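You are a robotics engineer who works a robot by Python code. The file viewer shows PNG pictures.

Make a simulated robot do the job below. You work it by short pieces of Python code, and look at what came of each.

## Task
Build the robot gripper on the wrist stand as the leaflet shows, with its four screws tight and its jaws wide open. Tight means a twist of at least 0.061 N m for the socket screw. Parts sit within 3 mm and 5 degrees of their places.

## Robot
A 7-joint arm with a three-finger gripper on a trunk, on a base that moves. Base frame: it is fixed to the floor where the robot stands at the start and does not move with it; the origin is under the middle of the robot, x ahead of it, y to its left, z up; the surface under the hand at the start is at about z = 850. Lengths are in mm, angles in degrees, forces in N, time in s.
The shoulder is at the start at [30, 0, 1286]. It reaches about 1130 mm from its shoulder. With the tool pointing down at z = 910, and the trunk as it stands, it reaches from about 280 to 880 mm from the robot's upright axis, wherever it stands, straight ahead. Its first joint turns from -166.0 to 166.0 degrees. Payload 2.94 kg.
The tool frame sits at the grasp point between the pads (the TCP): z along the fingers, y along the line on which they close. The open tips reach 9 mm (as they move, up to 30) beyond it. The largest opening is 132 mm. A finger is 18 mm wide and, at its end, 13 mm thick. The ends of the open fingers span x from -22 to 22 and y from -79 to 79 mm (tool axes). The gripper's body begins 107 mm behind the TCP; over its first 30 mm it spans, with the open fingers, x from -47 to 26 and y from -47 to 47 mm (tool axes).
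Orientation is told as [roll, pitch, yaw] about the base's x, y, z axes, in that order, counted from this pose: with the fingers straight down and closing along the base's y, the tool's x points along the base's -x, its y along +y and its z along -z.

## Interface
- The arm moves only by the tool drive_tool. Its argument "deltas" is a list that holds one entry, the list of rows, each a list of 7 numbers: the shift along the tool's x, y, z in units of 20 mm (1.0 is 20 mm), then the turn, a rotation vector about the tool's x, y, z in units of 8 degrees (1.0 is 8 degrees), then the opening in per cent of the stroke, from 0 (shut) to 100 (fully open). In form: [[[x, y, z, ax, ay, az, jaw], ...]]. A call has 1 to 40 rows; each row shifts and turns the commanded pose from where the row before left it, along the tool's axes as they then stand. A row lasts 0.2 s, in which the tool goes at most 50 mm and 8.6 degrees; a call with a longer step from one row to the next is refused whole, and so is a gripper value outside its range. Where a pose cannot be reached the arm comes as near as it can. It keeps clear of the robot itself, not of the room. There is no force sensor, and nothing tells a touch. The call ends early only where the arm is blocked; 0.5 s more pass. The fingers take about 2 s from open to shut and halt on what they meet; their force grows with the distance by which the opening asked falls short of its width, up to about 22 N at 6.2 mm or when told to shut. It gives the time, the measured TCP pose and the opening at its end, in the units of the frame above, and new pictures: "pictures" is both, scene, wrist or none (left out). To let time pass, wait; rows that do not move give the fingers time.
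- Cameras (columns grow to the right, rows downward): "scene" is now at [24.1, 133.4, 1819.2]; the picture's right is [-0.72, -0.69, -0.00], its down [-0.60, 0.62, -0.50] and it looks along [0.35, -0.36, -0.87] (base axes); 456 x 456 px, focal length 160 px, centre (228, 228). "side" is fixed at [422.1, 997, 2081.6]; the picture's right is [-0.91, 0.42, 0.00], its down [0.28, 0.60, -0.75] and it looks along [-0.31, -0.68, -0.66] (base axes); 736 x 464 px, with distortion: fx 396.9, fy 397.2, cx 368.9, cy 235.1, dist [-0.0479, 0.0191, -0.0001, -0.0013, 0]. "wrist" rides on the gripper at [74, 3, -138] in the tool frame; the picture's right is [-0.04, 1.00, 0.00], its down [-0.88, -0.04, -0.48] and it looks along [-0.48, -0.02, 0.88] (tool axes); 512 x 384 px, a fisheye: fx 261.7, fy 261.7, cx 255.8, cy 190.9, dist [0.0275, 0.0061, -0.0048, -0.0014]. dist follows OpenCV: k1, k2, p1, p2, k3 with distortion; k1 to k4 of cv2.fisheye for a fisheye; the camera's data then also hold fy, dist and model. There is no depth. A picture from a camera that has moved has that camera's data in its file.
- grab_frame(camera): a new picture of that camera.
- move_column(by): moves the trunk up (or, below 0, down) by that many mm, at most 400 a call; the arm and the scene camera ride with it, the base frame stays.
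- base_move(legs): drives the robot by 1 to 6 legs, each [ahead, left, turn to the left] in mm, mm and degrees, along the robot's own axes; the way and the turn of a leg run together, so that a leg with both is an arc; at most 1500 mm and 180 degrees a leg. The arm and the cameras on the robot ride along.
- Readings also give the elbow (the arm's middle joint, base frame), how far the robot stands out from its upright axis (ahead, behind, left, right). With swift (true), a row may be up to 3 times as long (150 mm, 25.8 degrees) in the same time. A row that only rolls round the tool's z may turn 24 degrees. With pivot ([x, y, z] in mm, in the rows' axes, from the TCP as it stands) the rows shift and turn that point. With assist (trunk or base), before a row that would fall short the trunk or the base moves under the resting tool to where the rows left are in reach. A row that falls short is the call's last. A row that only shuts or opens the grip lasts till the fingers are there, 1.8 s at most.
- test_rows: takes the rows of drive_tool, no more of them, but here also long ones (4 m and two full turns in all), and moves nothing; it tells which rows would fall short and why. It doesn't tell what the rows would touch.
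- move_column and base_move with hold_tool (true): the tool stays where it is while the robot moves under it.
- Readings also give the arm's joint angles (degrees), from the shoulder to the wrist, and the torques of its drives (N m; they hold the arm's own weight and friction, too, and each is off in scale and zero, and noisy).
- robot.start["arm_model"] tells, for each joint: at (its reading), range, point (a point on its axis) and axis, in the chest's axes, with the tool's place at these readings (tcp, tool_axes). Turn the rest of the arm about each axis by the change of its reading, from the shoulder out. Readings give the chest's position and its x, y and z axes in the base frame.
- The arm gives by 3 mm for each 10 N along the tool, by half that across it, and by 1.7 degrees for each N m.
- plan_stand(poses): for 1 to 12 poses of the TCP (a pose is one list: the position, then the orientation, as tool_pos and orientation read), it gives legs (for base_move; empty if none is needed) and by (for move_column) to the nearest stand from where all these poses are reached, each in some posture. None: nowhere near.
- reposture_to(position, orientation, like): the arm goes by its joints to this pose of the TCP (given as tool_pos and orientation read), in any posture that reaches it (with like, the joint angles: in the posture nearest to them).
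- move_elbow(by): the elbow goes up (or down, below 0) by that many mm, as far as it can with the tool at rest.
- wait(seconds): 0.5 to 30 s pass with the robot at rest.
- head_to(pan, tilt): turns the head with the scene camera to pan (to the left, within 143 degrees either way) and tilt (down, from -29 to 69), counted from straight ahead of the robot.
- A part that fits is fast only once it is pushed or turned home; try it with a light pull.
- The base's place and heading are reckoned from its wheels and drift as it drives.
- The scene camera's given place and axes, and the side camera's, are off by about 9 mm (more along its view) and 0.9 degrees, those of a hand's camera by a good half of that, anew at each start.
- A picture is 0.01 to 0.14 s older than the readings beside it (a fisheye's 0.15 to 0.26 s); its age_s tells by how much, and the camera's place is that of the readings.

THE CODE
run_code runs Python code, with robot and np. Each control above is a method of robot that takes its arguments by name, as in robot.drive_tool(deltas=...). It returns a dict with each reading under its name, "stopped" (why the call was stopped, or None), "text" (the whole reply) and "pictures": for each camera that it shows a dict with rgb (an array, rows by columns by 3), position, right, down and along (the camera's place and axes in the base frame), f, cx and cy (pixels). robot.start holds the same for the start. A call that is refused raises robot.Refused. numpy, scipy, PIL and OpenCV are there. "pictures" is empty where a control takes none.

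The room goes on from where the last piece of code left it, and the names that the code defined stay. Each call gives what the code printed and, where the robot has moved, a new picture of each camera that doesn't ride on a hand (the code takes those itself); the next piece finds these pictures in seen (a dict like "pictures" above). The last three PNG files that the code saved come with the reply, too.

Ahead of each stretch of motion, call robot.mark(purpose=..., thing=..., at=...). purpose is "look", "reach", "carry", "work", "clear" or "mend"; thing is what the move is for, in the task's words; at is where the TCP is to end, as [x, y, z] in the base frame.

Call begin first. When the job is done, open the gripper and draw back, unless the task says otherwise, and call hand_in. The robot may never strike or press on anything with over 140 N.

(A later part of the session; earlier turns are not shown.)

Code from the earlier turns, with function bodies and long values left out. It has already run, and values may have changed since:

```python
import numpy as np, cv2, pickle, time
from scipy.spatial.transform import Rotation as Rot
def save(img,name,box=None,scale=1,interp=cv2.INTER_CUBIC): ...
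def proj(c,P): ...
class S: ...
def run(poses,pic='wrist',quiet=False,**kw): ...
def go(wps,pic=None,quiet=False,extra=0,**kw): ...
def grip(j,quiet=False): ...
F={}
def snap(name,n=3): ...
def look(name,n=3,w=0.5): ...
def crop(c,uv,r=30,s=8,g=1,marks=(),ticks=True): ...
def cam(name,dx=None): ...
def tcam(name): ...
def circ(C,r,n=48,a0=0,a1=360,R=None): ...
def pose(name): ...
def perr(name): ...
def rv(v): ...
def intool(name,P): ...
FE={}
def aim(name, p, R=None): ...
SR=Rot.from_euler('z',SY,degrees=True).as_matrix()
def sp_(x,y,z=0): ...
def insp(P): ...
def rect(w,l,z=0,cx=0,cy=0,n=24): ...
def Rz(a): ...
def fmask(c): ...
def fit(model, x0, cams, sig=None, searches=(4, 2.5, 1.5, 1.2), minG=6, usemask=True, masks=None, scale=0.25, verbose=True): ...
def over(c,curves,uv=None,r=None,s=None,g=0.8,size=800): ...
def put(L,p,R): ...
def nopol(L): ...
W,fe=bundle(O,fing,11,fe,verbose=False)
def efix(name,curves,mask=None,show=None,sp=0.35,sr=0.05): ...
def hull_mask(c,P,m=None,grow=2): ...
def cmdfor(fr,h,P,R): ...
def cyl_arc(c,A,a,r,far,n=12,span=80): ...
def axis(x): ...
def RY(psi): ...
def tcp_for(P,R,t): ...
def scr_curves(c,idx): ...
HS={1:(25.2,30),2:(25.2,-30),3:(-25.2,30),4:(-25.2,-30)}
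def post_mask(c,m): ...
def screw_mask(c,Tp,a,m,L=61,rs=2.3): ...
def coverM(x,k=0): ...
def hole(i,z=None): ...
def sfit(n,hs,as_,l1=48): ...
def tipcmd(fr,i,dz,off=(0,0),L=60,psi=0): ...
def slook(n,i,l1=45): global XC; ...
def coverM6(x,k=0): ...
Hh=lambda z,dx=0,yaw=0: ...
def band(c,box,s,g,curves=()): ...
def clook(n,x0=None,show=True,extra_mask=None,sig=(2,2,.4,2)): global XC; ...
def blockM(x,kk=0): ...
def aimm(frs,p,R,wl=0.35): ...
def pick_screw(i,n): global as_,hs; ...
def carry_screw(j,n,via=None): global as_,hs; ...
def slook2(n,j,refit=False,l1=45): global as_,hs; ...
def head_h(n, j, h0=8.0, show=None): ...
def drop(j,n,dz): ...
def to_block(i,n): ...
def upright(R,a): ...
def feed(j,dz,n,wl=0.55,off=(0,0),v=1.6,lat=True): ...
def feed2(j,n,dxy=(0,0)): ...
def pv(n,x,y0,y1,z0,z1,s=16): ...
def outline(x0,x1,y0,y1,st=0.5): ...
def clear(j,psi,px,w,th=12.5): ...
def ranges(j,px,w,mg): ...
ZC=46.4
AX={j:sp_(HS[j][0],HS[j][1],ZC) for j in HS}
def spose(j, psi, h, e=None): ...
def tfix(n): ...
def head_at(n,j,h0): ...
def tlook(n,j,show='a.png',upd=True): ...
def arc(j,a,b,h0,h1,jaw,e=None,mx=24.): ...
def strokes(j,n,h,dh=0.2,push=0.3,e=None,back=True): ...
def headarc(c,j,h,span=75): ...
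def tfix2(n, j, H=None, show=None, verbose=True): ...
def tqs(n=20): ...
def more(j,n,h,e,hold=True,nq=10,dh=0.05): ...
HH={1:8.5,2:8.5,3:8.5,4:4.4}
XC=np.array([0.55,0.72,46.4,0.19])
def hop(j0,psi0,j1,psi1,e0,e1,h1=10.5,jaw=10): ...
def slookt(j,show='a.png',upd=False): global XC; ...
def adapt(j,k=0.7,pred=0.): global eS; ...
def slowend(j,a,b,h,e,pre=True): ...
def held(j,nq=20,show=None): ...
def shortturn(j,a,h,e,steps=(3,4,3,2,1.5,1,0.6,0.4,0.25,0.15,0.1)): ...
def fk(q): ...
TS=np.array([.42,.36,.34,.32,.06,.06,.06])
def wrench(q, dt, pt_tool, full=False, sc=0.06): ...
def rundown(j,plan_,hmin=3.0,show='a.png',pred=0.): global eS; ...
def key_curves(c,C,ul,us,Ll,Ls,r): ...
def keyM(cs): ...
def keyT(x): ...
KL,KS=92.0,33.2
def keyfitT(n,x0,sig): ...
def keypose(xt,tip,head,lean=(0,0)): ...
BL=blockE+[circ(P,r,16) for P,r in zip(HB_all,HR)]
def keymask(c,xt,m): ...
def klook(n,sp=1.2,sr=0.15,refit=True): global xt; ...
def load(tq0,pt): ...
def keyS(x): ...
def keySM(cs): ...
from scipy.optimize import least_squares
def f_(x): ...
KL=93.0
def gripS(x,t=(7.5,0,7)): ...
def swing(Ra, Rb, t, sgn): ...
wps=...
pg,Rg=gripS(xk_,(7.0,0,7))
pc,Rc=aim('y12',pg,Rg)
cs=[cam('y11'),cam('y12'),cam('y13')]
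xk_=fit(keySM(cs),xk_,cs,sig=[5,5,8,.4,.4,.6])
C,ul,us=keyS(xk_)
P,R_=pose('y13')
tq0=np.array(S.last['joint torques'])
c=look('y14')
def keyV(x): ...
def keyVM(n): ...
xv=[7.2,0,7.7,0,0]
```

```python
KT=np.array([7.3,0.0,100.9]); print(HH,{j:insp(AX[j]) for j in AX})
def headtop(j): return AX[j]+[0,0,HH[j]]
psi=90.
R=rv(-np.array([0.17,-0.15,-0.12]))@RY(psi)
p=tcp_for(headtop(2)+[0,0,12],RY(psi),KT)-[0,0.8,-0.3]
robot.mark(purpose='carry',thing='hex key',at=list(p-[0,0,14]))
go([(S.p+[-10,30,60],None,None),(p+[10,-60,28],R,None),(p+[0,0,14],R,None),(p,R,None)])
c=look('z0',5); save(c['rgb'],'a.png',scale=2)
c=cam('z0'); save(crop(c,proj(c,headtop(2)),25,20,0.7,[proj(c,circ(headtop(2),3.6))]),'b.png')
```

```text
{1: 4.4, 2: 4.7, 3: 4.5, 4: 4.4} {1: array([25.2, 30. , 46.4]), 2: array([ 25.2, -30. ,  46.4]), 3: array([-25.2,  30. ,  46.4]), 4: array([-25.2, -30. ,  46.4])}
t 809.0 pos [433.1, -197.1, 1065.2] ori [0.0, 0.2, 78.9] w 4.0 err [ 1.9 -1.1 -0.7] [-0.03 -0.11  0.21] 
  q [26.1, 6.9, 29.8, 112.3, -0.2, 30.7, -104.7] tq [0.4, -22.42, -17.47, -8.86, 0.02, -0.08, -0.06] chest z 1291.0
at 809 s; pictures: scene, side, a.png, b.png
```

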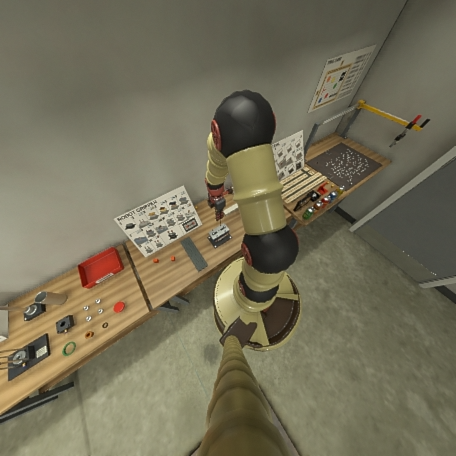

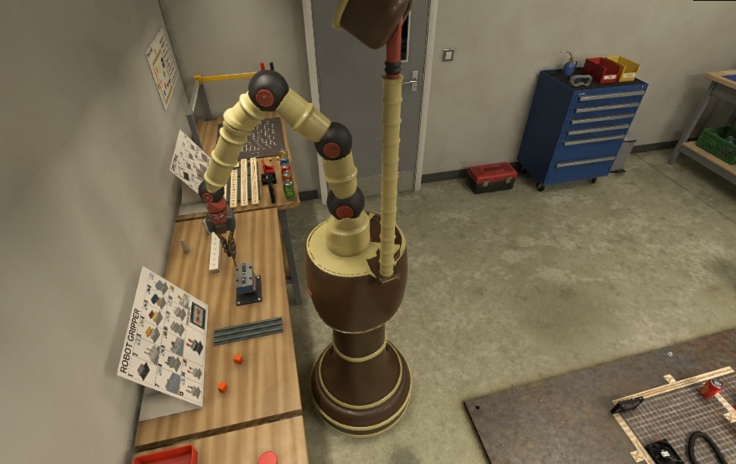

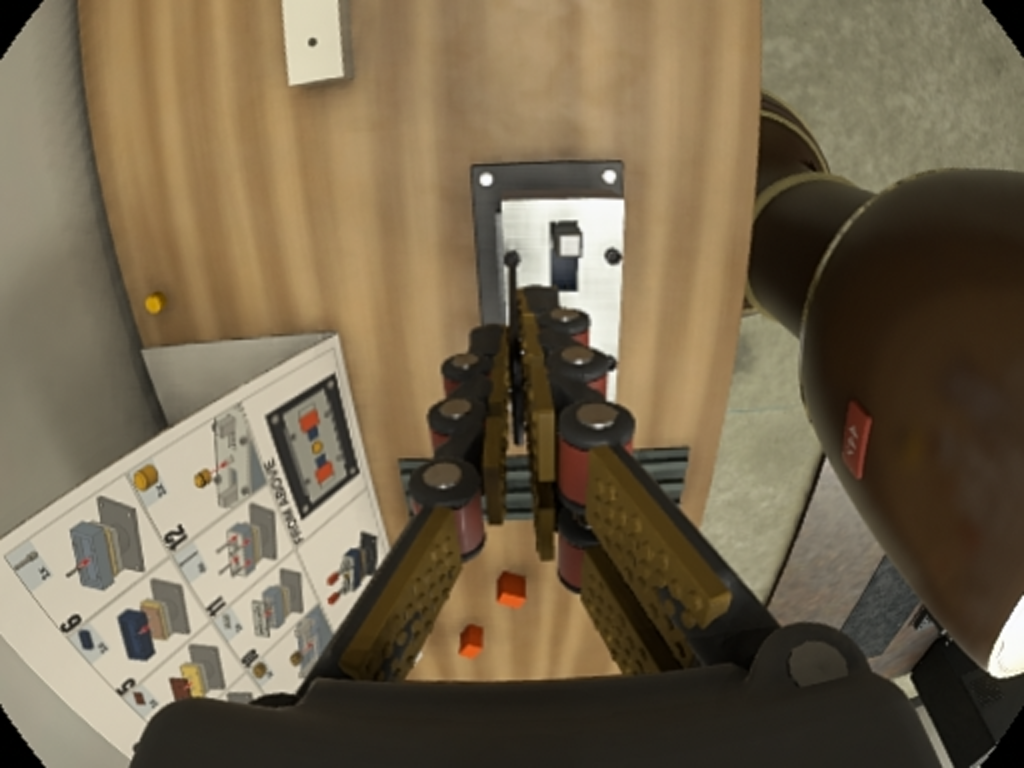

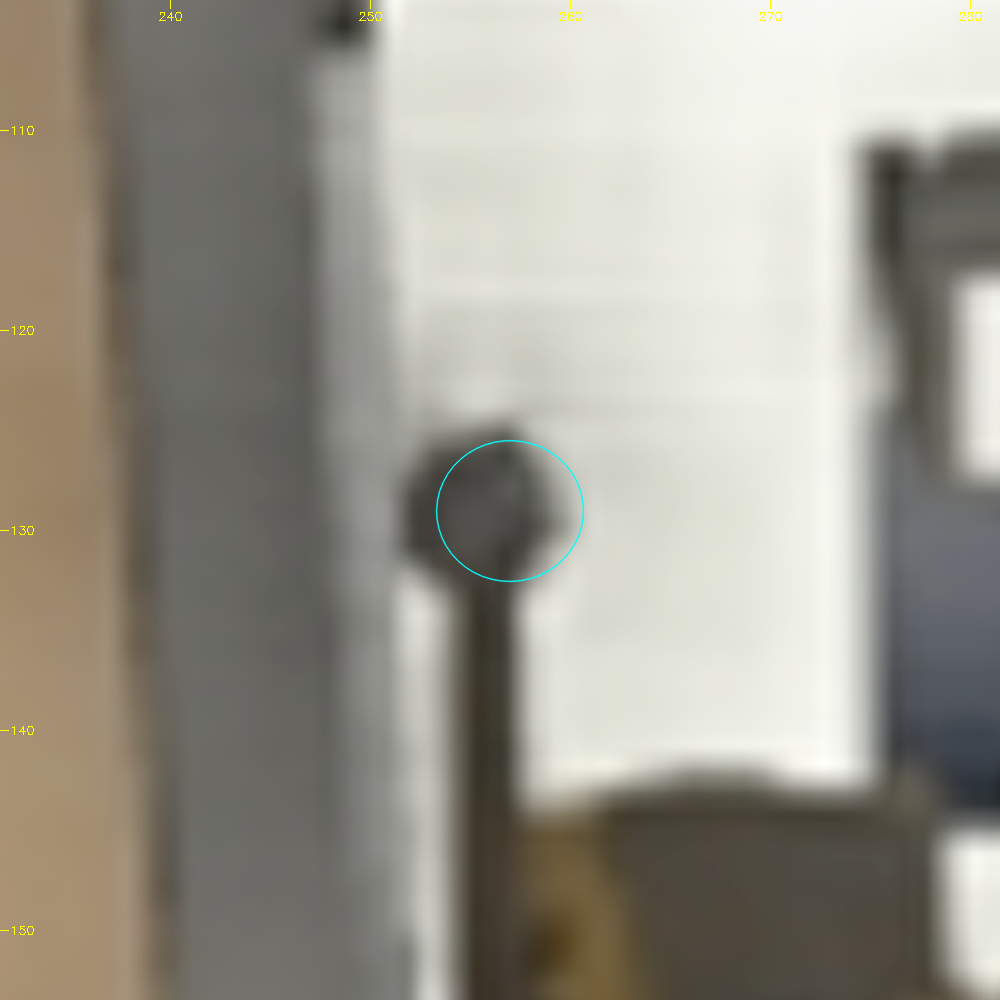

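```python
def vmask(c,m):
    return hull_mask(c,np.array([c['P']+c['R']@np.array([KT[0]+a,KT[1]+b,z]) for a in(-1.8,1.8) for b in(-1.8,1.8) for z in(10,KT[2])]),m,grow=1)
def headsil(c,Cb,h,r):
    a=np.array([0,0,1.]); return [cyl_arc(c,Cb,a,r,False,15,88),cyl_arc(c,Cb+[0,0,h],a,r,True,19,88)]
HO={j:np.zeros(2) for j in HS}
def hb(j): return AX[j]+SR@np.r_[HO[j],0]
def kfix(n,j,show=None,verbose=True):
    F[n]['dx']=np.zeros(6); c=cam(n); m0=vmask(c,post_mask(c,fmask(c))); m=m0.copy()
    for k in HS: m=hull_mask(c,np.vstack([circ(AX[k]+[0,0,z],4.5,12) for z in(0,5.5)]),m)
    body=hull_mask(c,np.vstack([np.vstack(put(rect(63,123),sp_(0,0,z),SR)) for z in(ZC,3)]),m.copy())
    def runs(q,mm):
        uv=np.round(proj(c,q)).astype(int); ok=(uv[:,0]>3)&(uv[:,0]<508)&(uv[:,1]>3)&(uv[:,1]<380); ok[ok]=mm[uv[ok,1],uv[ok,0]]==0
        out=[]; s=None
        for i,o in enumerate(list(ok)+[False]):
            if o and s is None: s=i
            if not o and s is not None:
                if i-s>=3: out.append(slice(s,i))
                s=None
        return out
    L=[]
    for b in('b1','b2','b3','b4'):
        q=circ(W[b],FE[b][0],24); rr=runs(q,body)
        if len(rr)==1 and rr[0]==slice(0,24): L.append(q)
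    L+=[q[s] for q in nopol(coverM(XC)) for s in runs(q,m)]
    L+=[q[s] for k in HS if k!=j for q in headsil(c,hb(k),HH[k],3.84) for s in runs(q,m0)]
    M=lambda x,kk:[(q-c['P']-x[:3])@rv(x[3:6])+c['P'] for q in L]
    x=fit(M,[0]*6,[c],sig=[.6,.6,.35,.05,.05,.06],usemask=False,searches=(3,2,1.5,1.2),minG=4,verbose=False)
    F[n]['dx']=x.copy(); c=cam(n); m0=vmask(c,post_mask(c,fmask(c)))
    sl=[(i,s) for i,q in enumerate(headsil(c,hb(j),HH[j],3.84)) for s in runs(q,m0)]
    MH=lambda y,kk:[headsil(c,hb(j)+[y[0],y[1],0],HH[j],y[2])[i][s] for i,s in sl]
    y=fit(MH,[0,0,3.84],[c],sig=[1,1,.15],usemask=False,searches=(2,1.5,1.2),minG=4,verbose=False)
    tip=c['P']+c['R']@KT; d=tip-(hb(j)+[0,0,HH[j]])
    if verbose: print(n,'dx',x,'head off',y,'tip-head(model)',d,'tip-head(direct)',d[:2]-y[:2],'err',*perr(n))
    if show: save(np.hstack([over(c,L,size=750),crop(c,proj(c,headtop(j)),15,25,0.7,[proj(c,q) for q in MH(y,0)]+[proj(c,circ(tip,1.7))])]),show)
    return d,y
kfix('z0',2,'a.png')
```

```text
z0 dx [-1.34 -0.56  0.48 -0.04  0.    0.01] head off [ 0.27 -0.09  3.82] tip-head(model) [ 0.08 -0.58 12.04] tip-head(direct) [-0.19 -0.49] err [ 0.13  0.65 -0.29] [-0.07 -0.11  0.06]
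at 809 s; pictures: a.png
```

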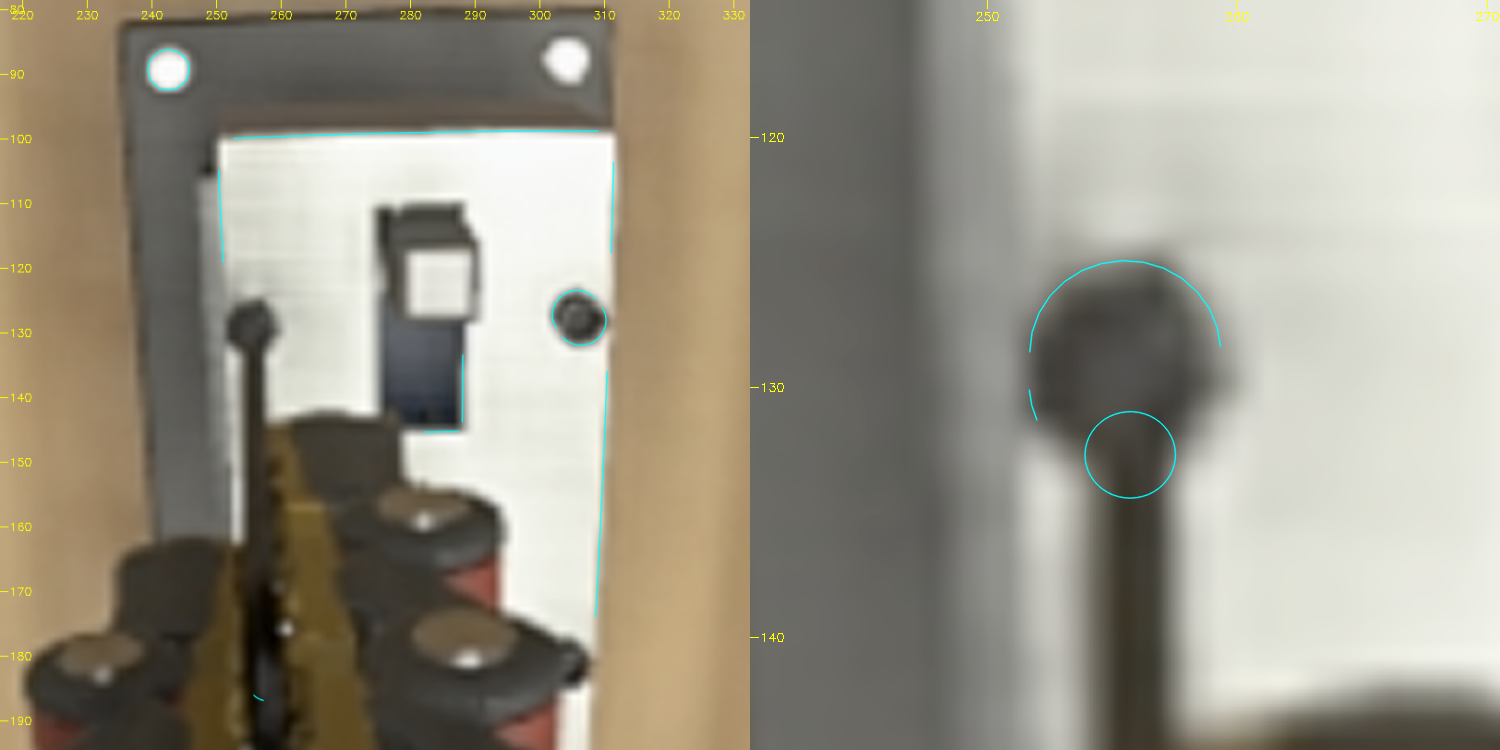

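```python
go([(S.p+[0.1,0.5,-11],None,None)],v=5,acc=3)
look('z1',5); d,y=kfix('z1',2,'a.png'); T0=tqs(4)[:,1:].mean(0); print(T0)
```

```text
t 810.5 pos [432.0, -194.8, 1053.0] ori [-0.1, 0.2, 78.8] w 4.0 err [ 0.7  0.7 -1.9] [-0.05 -0.21  0.11] 
  q [25.9, 7.7, 30.5, 112.1, -0.3, 29.4, -104.5] tq [0.6, -22.13, -17.73, -8.59, -0.01, -0.04, -0.1] chest z 1290.5
z1 dx [-0.15  0.35  0.56 -0.06  0.01 -0.04] head off [ 0.12 -0.2   3.74] tip-head(model) [0.4  0.27 0.5 ] tip-head(direct) [0.28 0.47] err [ 0.33  1.14 -0.84] [-0.15 -0.12  0.04]
[ -0.11 -21.55 -17.65  -9.19  -0.09  -0.07  -0.02]
at 813 s; pictures: scene, side, a.png
```

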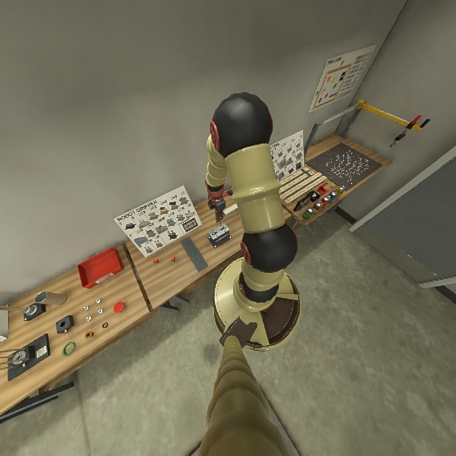

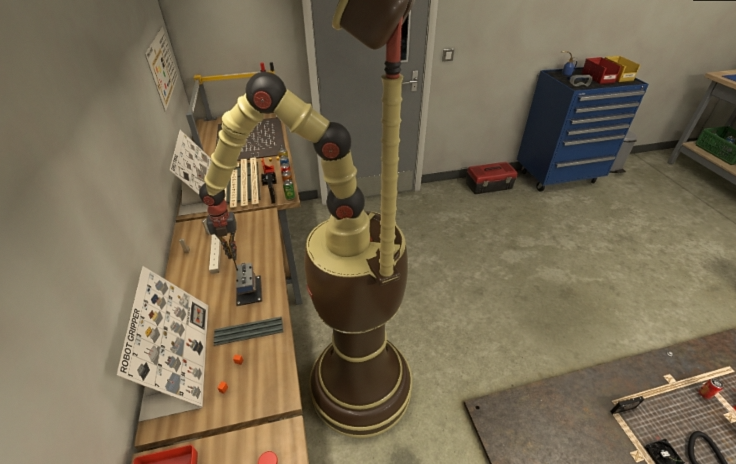

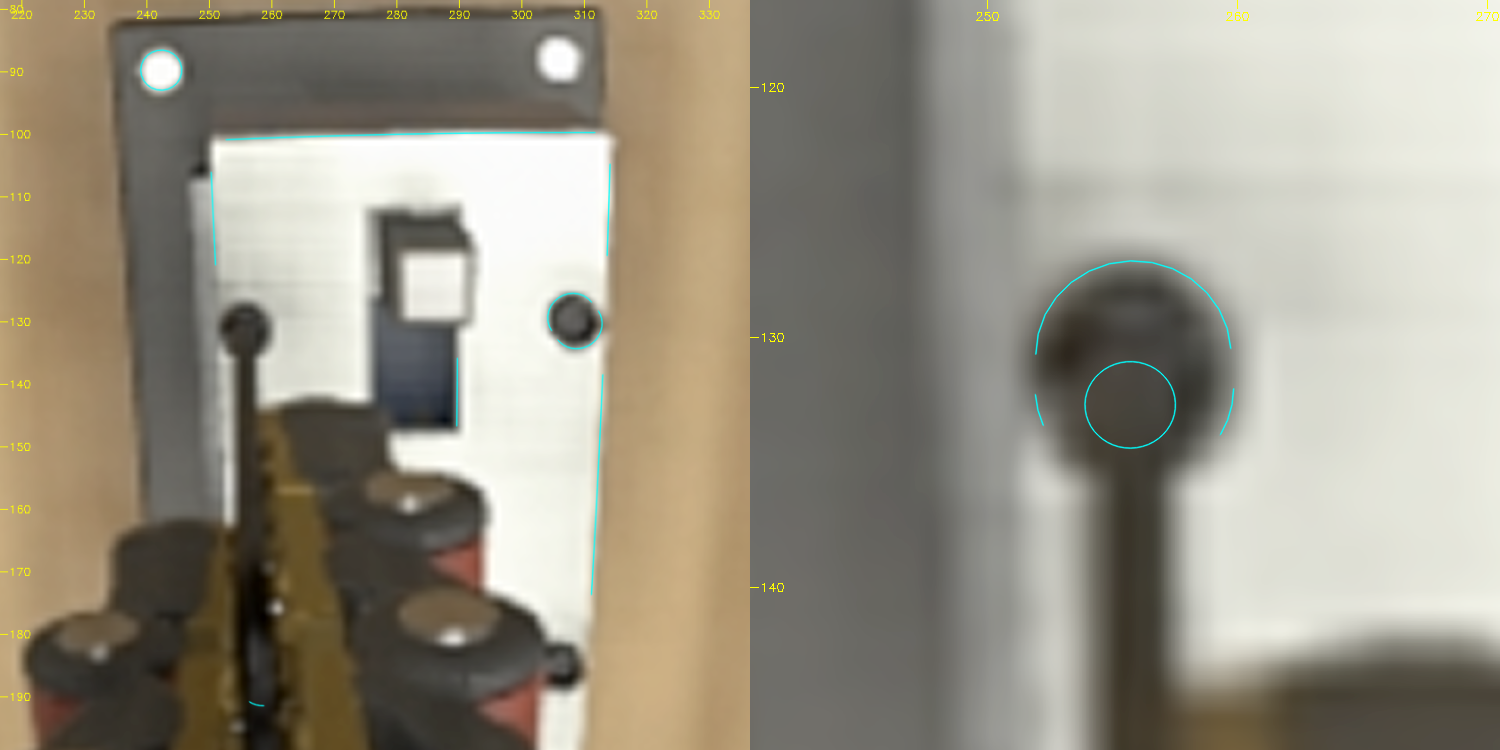

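```python
robot.mark(purpose='work',thing='socket screw',at=list(S.p-[0,0,3]))
cntz=[2]
def kl(j,show='a.png'):
    n='z%d'%cntz[0]; cntz[0]+=1; look(n,4); d,y=kfix(n,j,show); T=(np.array(S.last['joint torques'])+np.array(LT))/2
    f,res=wrench(S.last['joint angles'],T-T0,KT,True); print('   load',f,'q7',S.last['joint angles'][6],'tq7',T[6],'w',S.w); return n,d,y,f
go([(S.p+[-0.25,-0.4,-0.2],None,None),(S.p+[-0.25,-0.4,-2.0],None,None)],v=0.8,acc=0.8,blend=0.1); LT=S.last['joint torques']
n,d,y,f=kl(2)
```

```text
t 813.9 pos [430.7, -195.1, 1053.2] ori [-0.1, 0.2, 78.8] w 4.0 err [-0.3  0.8  0.3] [-0.05 -0.21  0.11] 
  q [26.0, 7.7, 30.7, 112.2, -0.3, 29.1, -104.6] tq [0.52, -21.92, -18.3, -8.91, -0.13, -0.09, 0.06] chest z 1290.5
z2 dx [-0.52  0.1   0.23 -0.04  0.01 -0.  ] head off [ 0.17 -0.14  3.79] tip-head(model) [-0.79 -0.26 -0.51] tip-head(direct) [-0.96 -0.13] err [-0.61  0.9   0.15] [-0.09 -0.12  0.09]
   load [ 0.22  0.54 -0.83  0.06] q7 -104.6 tq7 0.024999999999999998 w 4.0
at 814 s; pictures: scene, side, a.png
```

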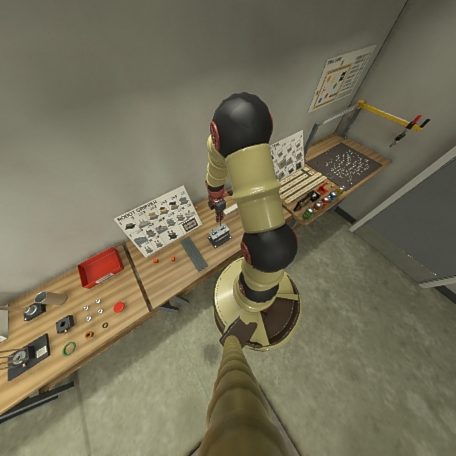

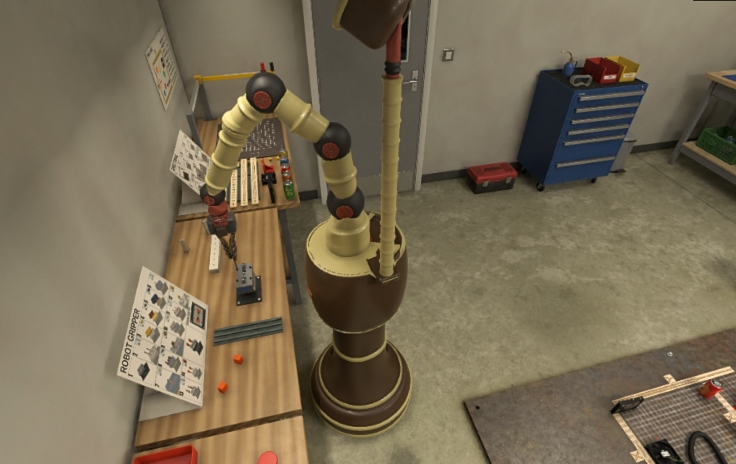

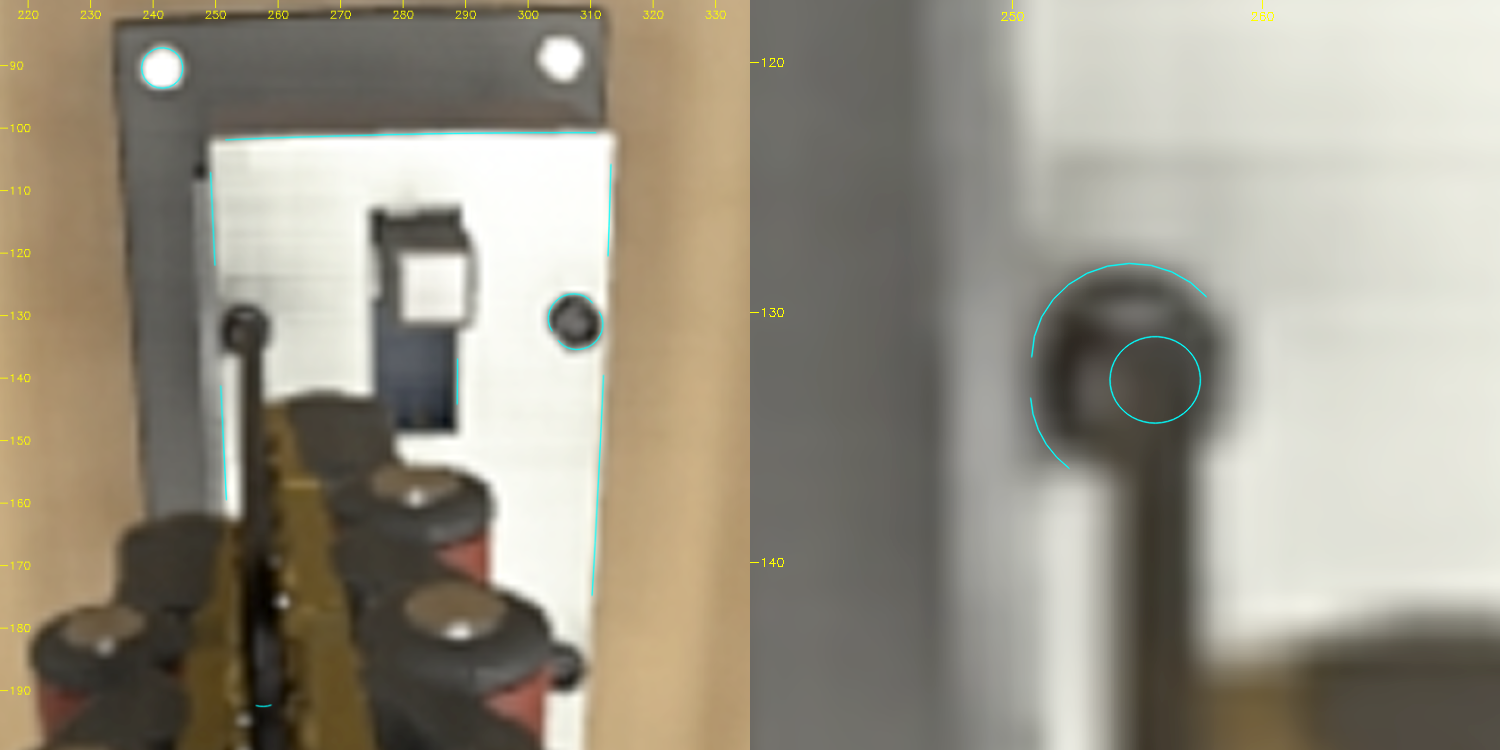

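```python
go([(S.p+[0.7,0.15,0],None,None),(S.p+[0.7,0.15,-1.8],None,None)],v=0.8,acc=0.8,blend=0.1); LT=S.last['joint torques']
n,d,y,f=kl(2)
```

```text
t 815.8 pos [431.8, -195.5, 1052.4] ori [0.1, 0.2, 78.9] w 4.0 err [0.1 0.2 1.3] [-0.01 -0.01  0.21] 
  q [25.9, 8.0, 30.6, 111.9, -0.3, 29.3, -104.5] tq [0.51, -19.93, -16.52, -9.01, -0.23, -0.45, 0.06] chest z 1290.6
z3 dx [ 0.25  0.07  0.55 -0.04 -0.03  0.  ] head off [ 0.36 -0.02  3.8 ] tip-head(model) [ 0.32 -0.03 -0.97] tip-head(direct) [-0.04 -0.01] err [0.07 0.98 1.49] [-0.09  0.03  0.12]
   load [-0.55  1.22  4.24  0.06] q7 -104.7 tq7 0.03 w 4.0
at 816 s; pictures: scene, side, a.png
```

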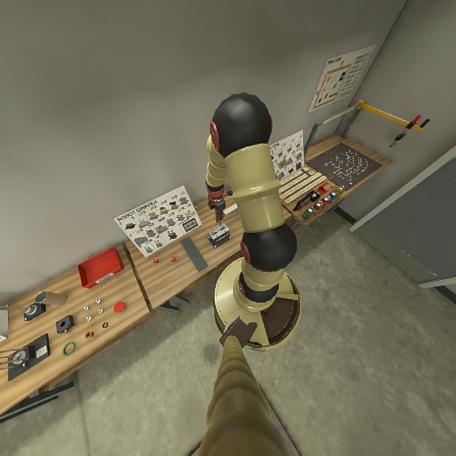

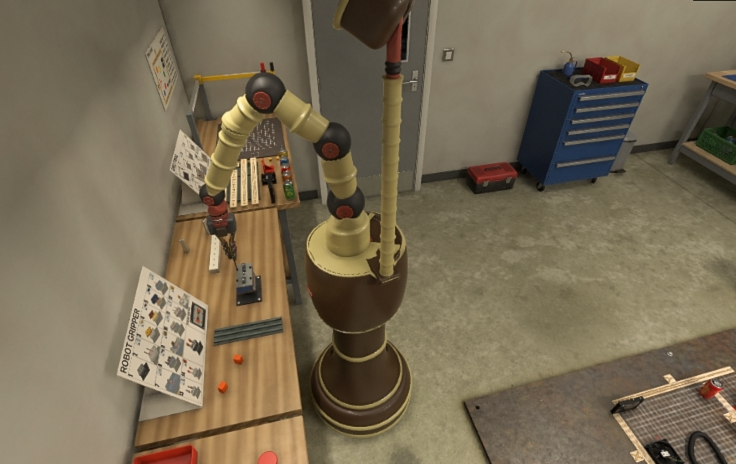

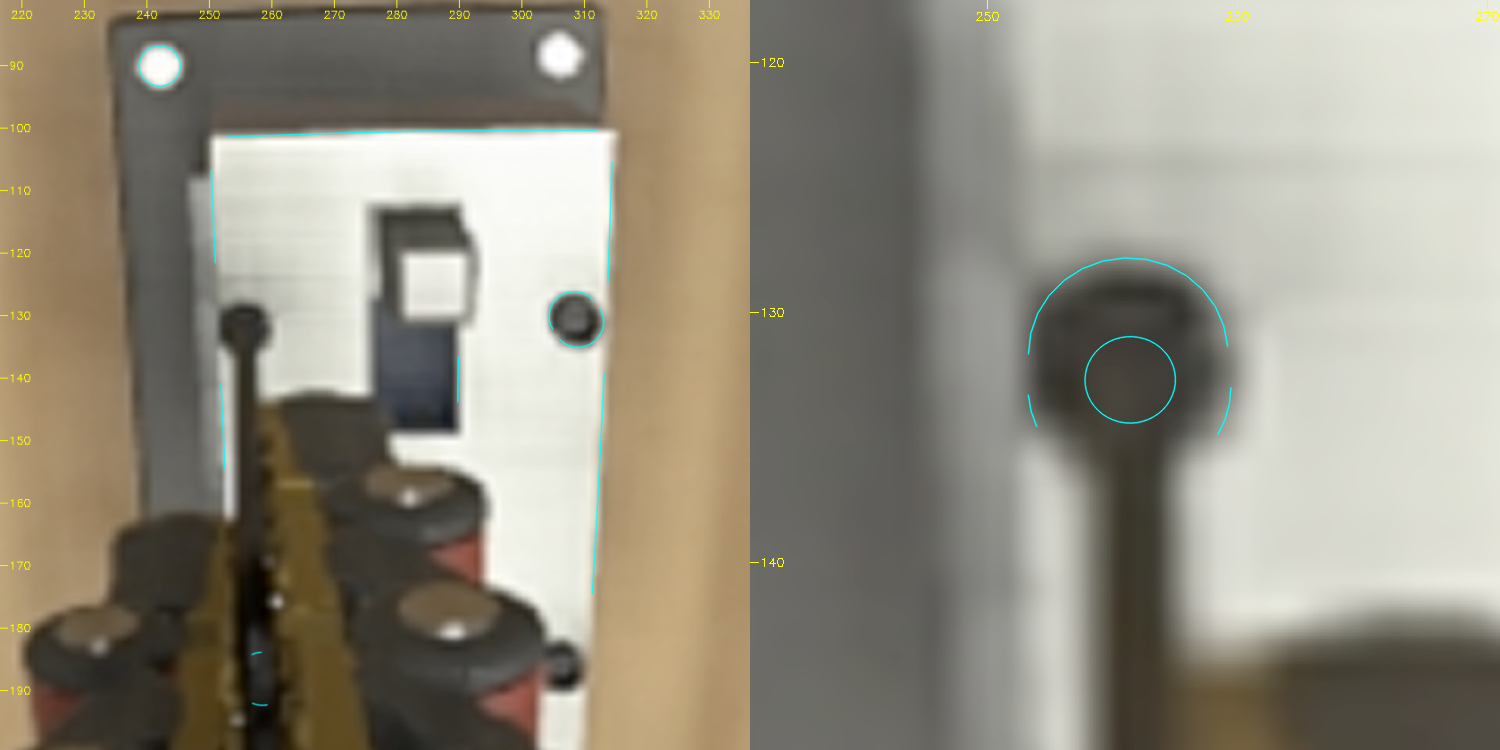

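```python
def kturn(a,step=5.,dz=0.,sh=(0,0)):
    # a>0: clockwise from above, about the key's axis
    n=max(1,int(np.ceil(abs(a)/step))); tip=S.p+S.R@KT; R0_=S.R.copy(); ps=[]
    for i in range(1,n+1):
        R=R0_@Rz(a*i/n); ps.append((tip+np.r_[np.array(sh)*i/n,dz*i/n]-R@KT,R,0))
    global LT
    run(ps,pic=None); LT=S.last['joint torques']
kturn(30); n,d,y,f=kl(2)
```

```text
t 818.6 pos [433.4, -196.5, 1052.9] ori [0.0, 0.0, 48.7] w 4.0 err [-1.7  0.9  1.8] [ 0.17 -0.15  0.01] 
  q [26.1, 8.1, 30.8, 111.4, 0.1, 29.5, -74.8] tq [-0.9, -20.36, -16.81, -9.43, 0.14, 0.31, -0.05] chest z 1290.6
z4 dx [ 0.06  0.16  0.15 -0.    0.   -0.02] head off [0.28 0.36 3.89] tip-head(model) [-0.14  0.72 -1.37] tip-head(direct) [-0.42  0.36] err [-0.42  1.39  1.11] [ 0.1   0.01 -0.05]
   load [ 0.24 -1.43  0.45  0.01] q7 -74.5 tq7 -0.030000000000000002 w 4.0
at 819 s; pictures: scene, side, a.png
```

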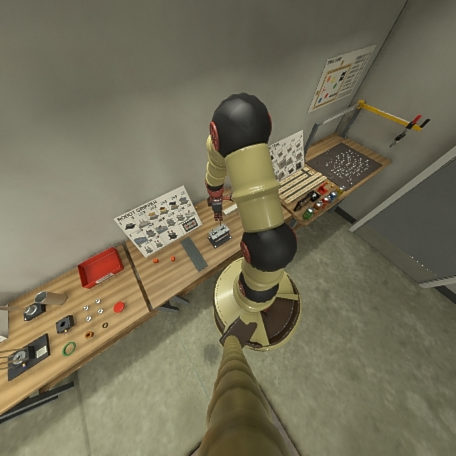

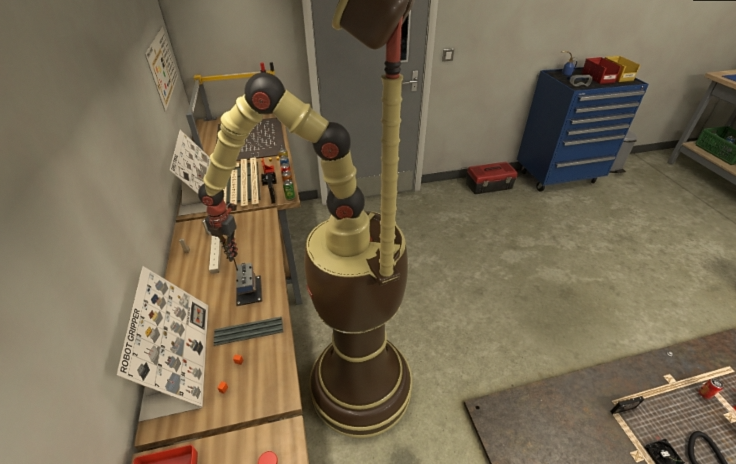

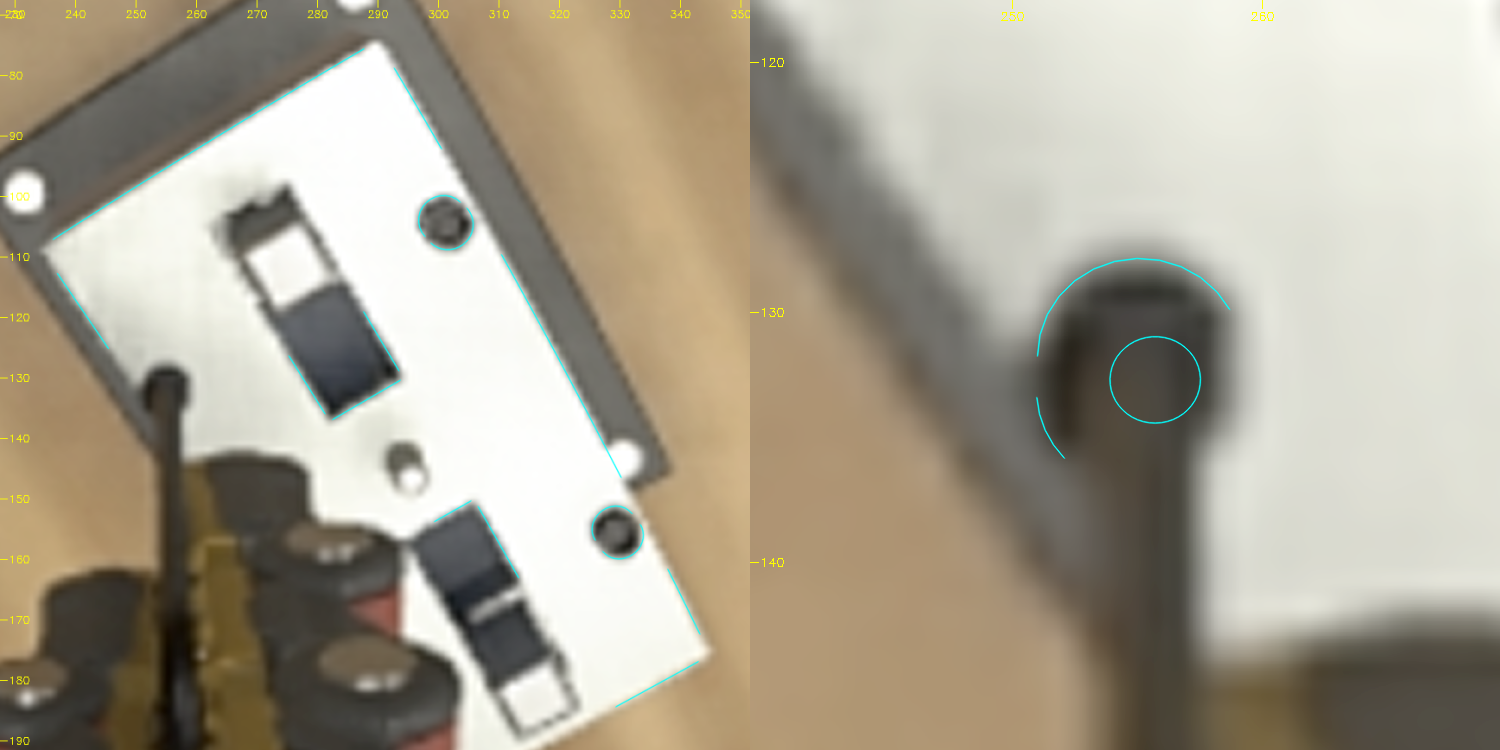

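```python
AM=robot.start['arm_model']
def greg(q):
    P=np.array(AM['point'],float); A=np.array(AM['axis'],float); Rk=[]; Rc=np.eye(3)
    for i in range(7):
        Q=rv(A[i]/np.linalg.norm(A[i])*(q[i]-AM['at'][i])); A[i+1:]=A[i+1:]@Q.T; Rc=Q@Rc; Rk.append(Rc)
    Y=np.zeros((7,21))
    for i in range(7):
        for k in range(i,7): Y[i,3*k:3*k+3]=np.cross([0,0,1.],A[i])@Rk[k]
    return Y
ns=list(F); Yq=np.array([greg(F[n]['q']) for n in ns]); Tq=np.array([F[n]['tq'] for n in ns])
def gfun(x,Y): return (Y@x[:21])*(1+x[21:28])+x[28:35]
def gres(x): 
    e=((gfun(x,Yq)-Tq)/TS).ravel(); return np.r_[np.sign(e)*np.sqrt(4*np.log1p(e*e/4)),x[:21]/30,x[21:28]/0.05,x[28:35]/1.0]
x0=np.r_[np.linalg.lstsq(np.vstack([(Yq/TS[None,:,None]).reshape(-1,21),np.eye(21)/30]),np.r_[(Tq/TS).ravel(),np.zeros(21)],rcond=None)[0],np.zeros(14)]
GX=least_squares(gres,x0).x; E=Tq-gfun(GX,Yq); print(GX[21:],np.median(np.abs(E),0)*1.48)
def gload(n_or_q,tq=None,pt=None):
    q,tq=(F[n_or_q]['q'],F[n_or_q]['tq']) if tq is None else (n_or_q,tq)
    return wrench(q,(np.array(tq)-gfun(GX,greg(q)))/(1+GX[21:28]),KT if pt is None else pt,True)[0]
for n in ns[-16:]: print(n,E[ns.index(n)],gload(n))
```

```text
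[-0.   -0.03 -0.05  0.05  0.01  0.02 -0.    0.09 -0.24  0.5  -0.03 -0.04 -0.19  0.01] [0.37 0.52 0.48 0.42 0.08 0.1  0.07]
y5 [ 0.39 -0.09 -0.68 -0.9   0.11 -0.05  0.  ] [-0.21  1.03  0.04 -0.21]
y6 [ 0.56  0.59 -0.24 -0.5   0.02 -0.01  0.09] [ 0.43  0.03 -0.1   0.04]
y7 [ 0.86  4.97  3.41  1.2  -0.16 -3.04 -0.12] [-0.85  2.55  9.14 -0.12]
y7b [ 0.86  4.97  3.41  1.2  -0.16 -3.04 -0.12] [-0.85  2.55  9.14 -0.12]
y8 [-0.25 -0.36 -0.37 -0.39  0.09  0.1  -0.04] [-0.8   0.48 -0.12 -0.12]
y9 [ 0.21 -0.44 -0.28  0.04 -0.07 -0.07 -0.07] [ 0.58  0.6  -0.   -0.25]
y10 [ 1.09  3.21  1.96  0.33  0.05 -1.81 -0.13] [ 0.01  2.18  5.42 -0.16]
y11 [ 0.26 -0.4   0.23  0.35  0.11  0.06 -0.03] [ 0.82 -0.12 -0.47  0.11]
y12 [ 0.05 -0.02  0.33  0.41 -0.05 -0.01  0.09] [0.14 0.41 0.48 0.05]
y13 [-0.05 -0.28 -0.22 -0.43 -0.03 -0.05  0.06] [-0.03  0.31 -0.33  0.04]
y14 [-0.25  0.07  0.29  0.26  0.01 -0.07  0.01] [-0.22 -0.01  0.47 -0.01]
z0 [-0.04  0.28  0.2  -0.46  0.1   0.02 -0.02] [-0.24 -0.47  0.2  -0.01]
z1 [ 0.19 -0.07 -0.46 -0.14 -0.05  0.05 -0.06] [ 0.14  0.01 -0.79 -0.05]
z2 [ 0.23 -0.31 -0.57 -0.46 -0.07 -0.1  -0.01] [-0.08  0.43 -0.83 -0.01]
z3 [ 0.1   1.74  1.29  0.04 -0.06 -0.4  -0.  ] [-0.87  0.84  4.57 -0.  ]
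z4 [ 0.42  0.21  0.58  1.31  0.25  0.19 -0.01] [ 0.11 -1.09  0.8   0.03]
at 819 s; pictures: none, as the robot has not moved
```

```python
def kl(j,show='a.png'):
    n='z%d'%cntz[0]; cntz[0]+=1; look(n,4); d,y=kfix(n,j,show); T=(np.array(S.last['joint torques'])+np.array(LT))/2
    f=gload(S.last['joint angles'],T); print('   load',f,'q7',S.last['joint angles'][6],'tq7',LT[6],S.last['joint torques'][6],'w',S.w); return n,d,y,f
kturn(20,dz=-1.5,sh=(0.2,-0.3)); n,d,y,f=kl(2)
```

```text
t 820.3 pos [436.3, -198.9, 1051.0] ori [-0.1, 0.1, 28.9] w 4.0 err [-0.6  0.8  1.4] [ 0.03 -0.11  0.21] 
  q [26.1, 8.4, 31.0, 111.0, -0.2, 29.3, -54.8] tq [0.31, -20.38, -17.01, -8.33, 0.12, 0.29, -0.11] chest z 1290.6
z5 dx [-0.31  0.12 -0.07  0.01 -0.03  0.05] head off [ 0.14 -0.01  3.79] tip-head(model) [ 0.07  0.23 -3.03] tip-head(direct) [-0.07  0.24] err [-0.7   1.49  0.96] [-0.05 -0.15  0.22]
   load [ 0.27 -1.18  1.61 -0.  ] q7 -54.7 tq7 -0.11 0.12 w 4.0
at 821 s; pictures: scene, side, a.png
```

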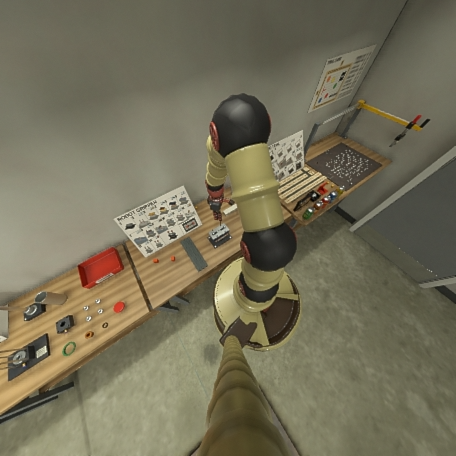

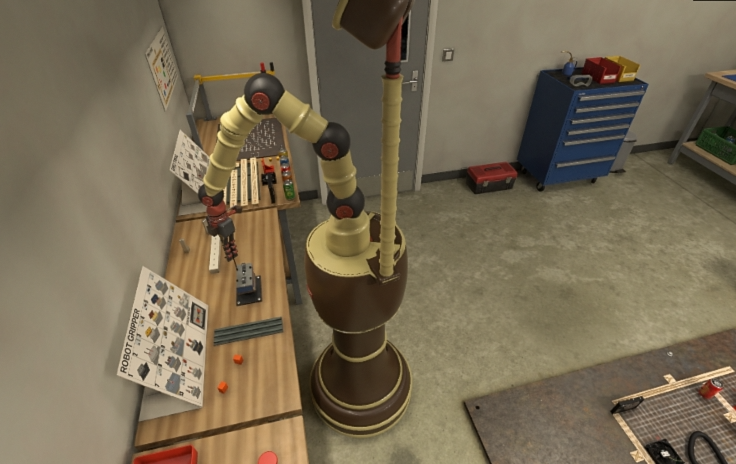

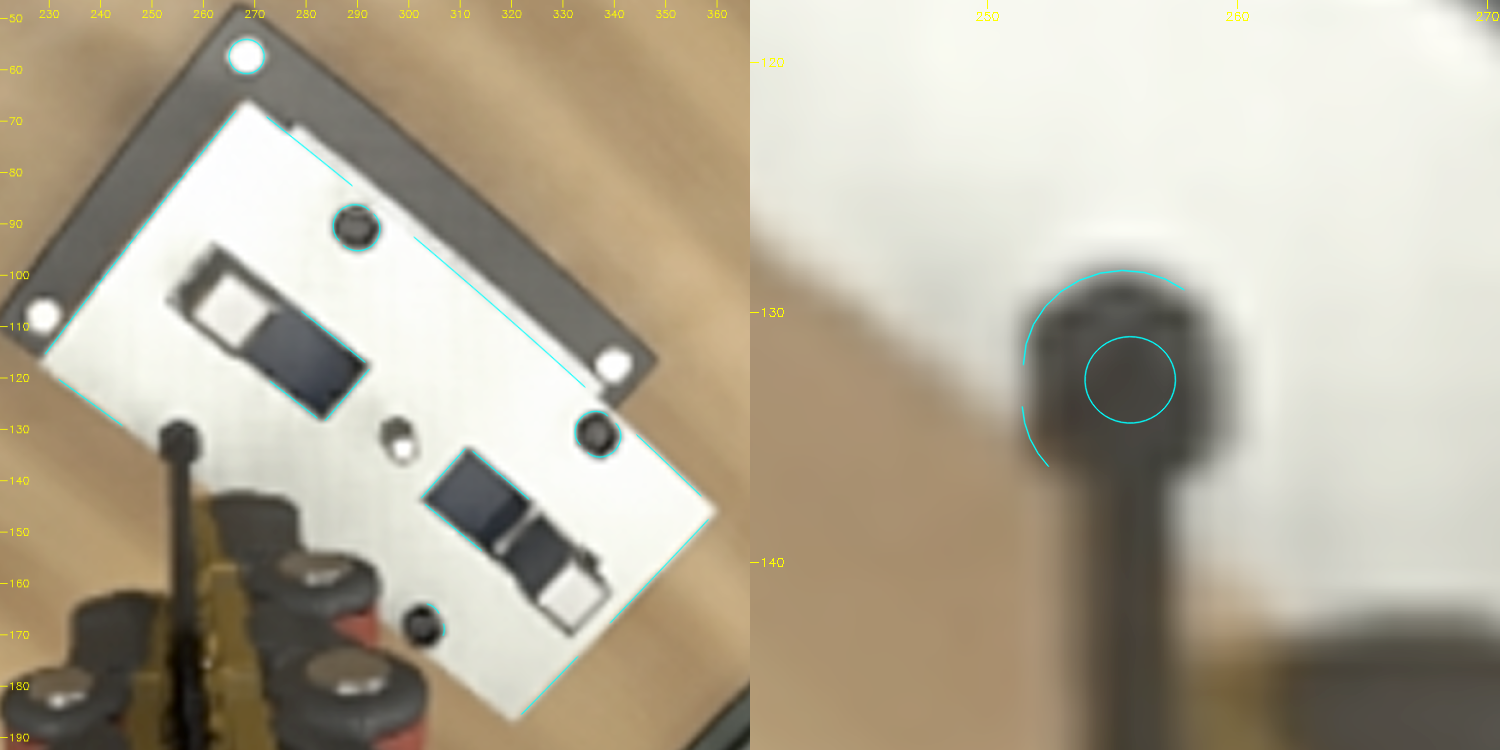

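```python
LOG=[]
def kstep(a,dz=0.,sh=(0,0),step=7.):
    n=max(1,int(np.ceil(abs(a)/step))); tip=S.p+S.R@KT; R0_=S.R.copy(); ps=[]
    for i in range(1,n+1):
        R=R0_@Rz(a*i/n); ps.append((tip+np.r_[np.array(sh)*i/n,dz*i/n]-R@KT,R,0))
    global LT
    run(ps,pic=None,quiet=True); LT=S.last['joint torques']; q=S.last['joint angles']; f=gload(q,LT)
    lag=Rot.from_matrix(S.mR@S.R.T).as_rotvec(degrees=True)
    print('t %.1f q7 %.1f tq7 %.2f w %.1f'%(S.last['clock'],q[6],LT[6],S.w),'load',f,'err',S.mp-S.p,lag); LOG.append((S.last['clock'],q[6],LT[6],S.w,*f)); return f
for i in range(6):
    f=kstep(15,dz=-0.8 if i==0 else -0.03)
    if LT[6]>0.14 or S.w>4.5 or np.linalg.norm(f[:2])>4: break
n,d,y,f=kl(2)
```

```text
t 821.6 q7 -39.8 tq7 0.16 w 4.0 load [-0.76 -1.78  3.66  0.13] err [-0.79  0.87  1.71] [-0.17 -0.03  0.51]
z6 dx [-0.72  0.77  0.09 -0.01 -0.05  0.03] head off [-0.03 -0.01  3.78] tip-head(model) [-0.02  0.16 -3.04] tip-head(direct) [0.   0.18] err [-0.49  1.56  1.73] [-0.11  0.03  0.41]
   load [-0.85 -1.7   4.34  0.14] q7 -39.6 tq7 0.16 0.16 w 4.0
at 822 s; pictures: scene, side, a.png
```

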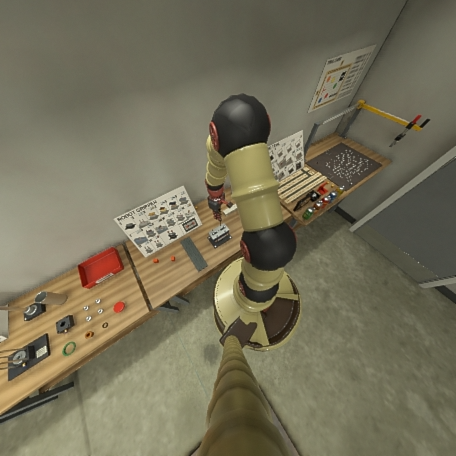

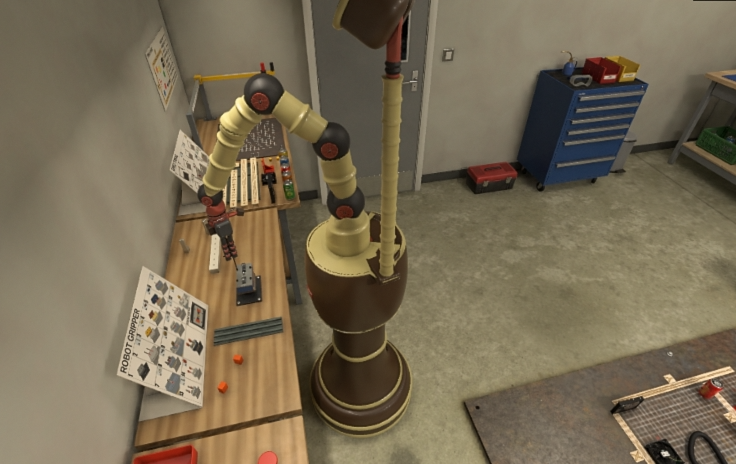

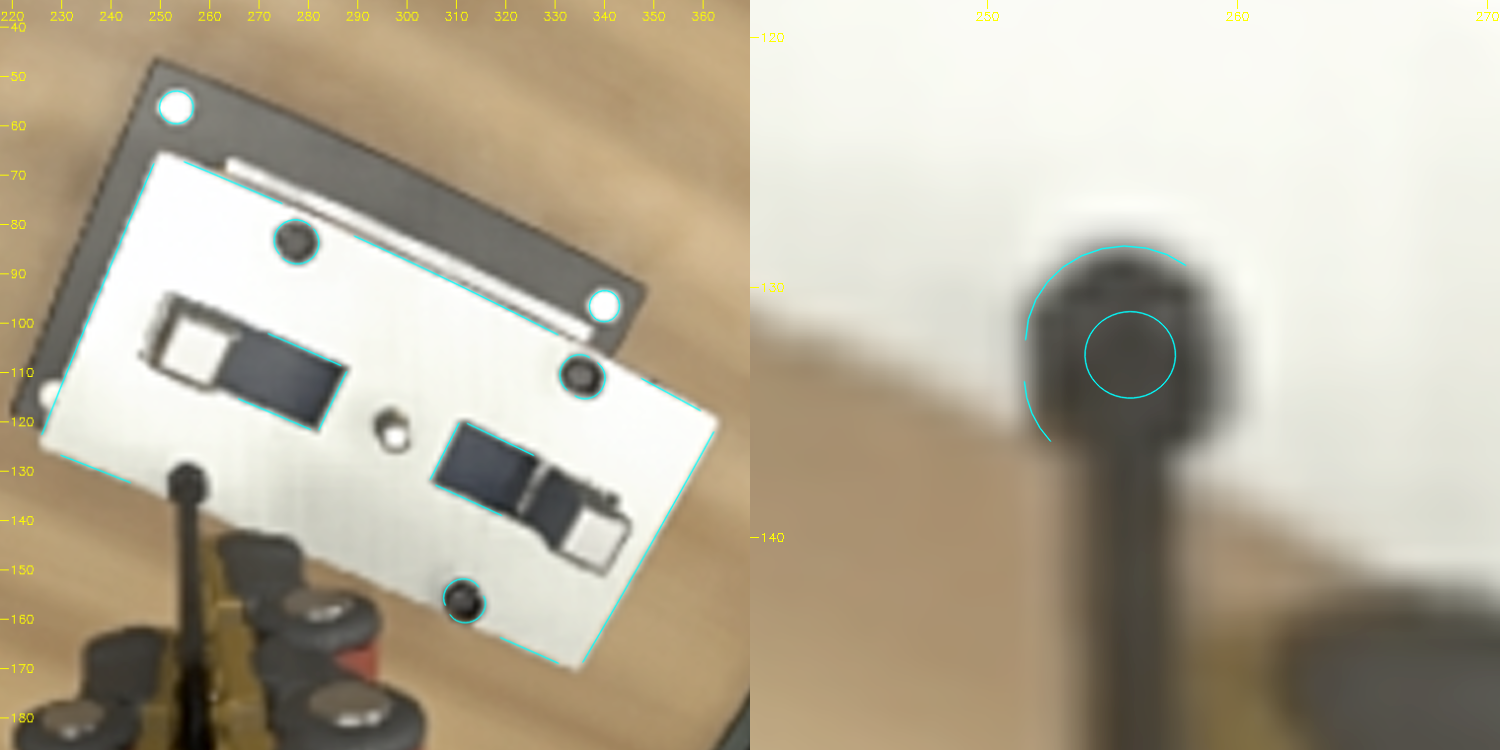

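```python
f=kstep(5); T=tqs(4); print(T[:,7],gload(S.last['joint angles'],T[:,1:].mean(0)),S.w)
snap('z7',4); cntz[0]=8; d,y=kfix('z7',2)
save(np.hstack([crop(tcam(n),[257,175],55,6,0.7) for n in('z5','z7')]),'a.png')
```

```text
t 822.8 q7 -34.3 tq7 0.02 w 4.0 load [-1.63 -2.07  3.99 -0.  ] err [-0.42  0.99  1.61] [-0.17  0.1   0.31]
[0.19 0.16 0.09 0.16] [-1.21 -1.2   4.83  0.12] 4.0
z7 dx [-0.56 -0.29  0.52 -0.05 -0.01 -0.02] head off [0.05 0.05 3.77] tip-head(model) [ 0.16  0.27 -3.23] tip-head(direct) [0.1  0.22] err [-0.09  1.75  1.52] [-0.17  0.15  0.14]
at 825 s; pictures: scene, side, a.png
```

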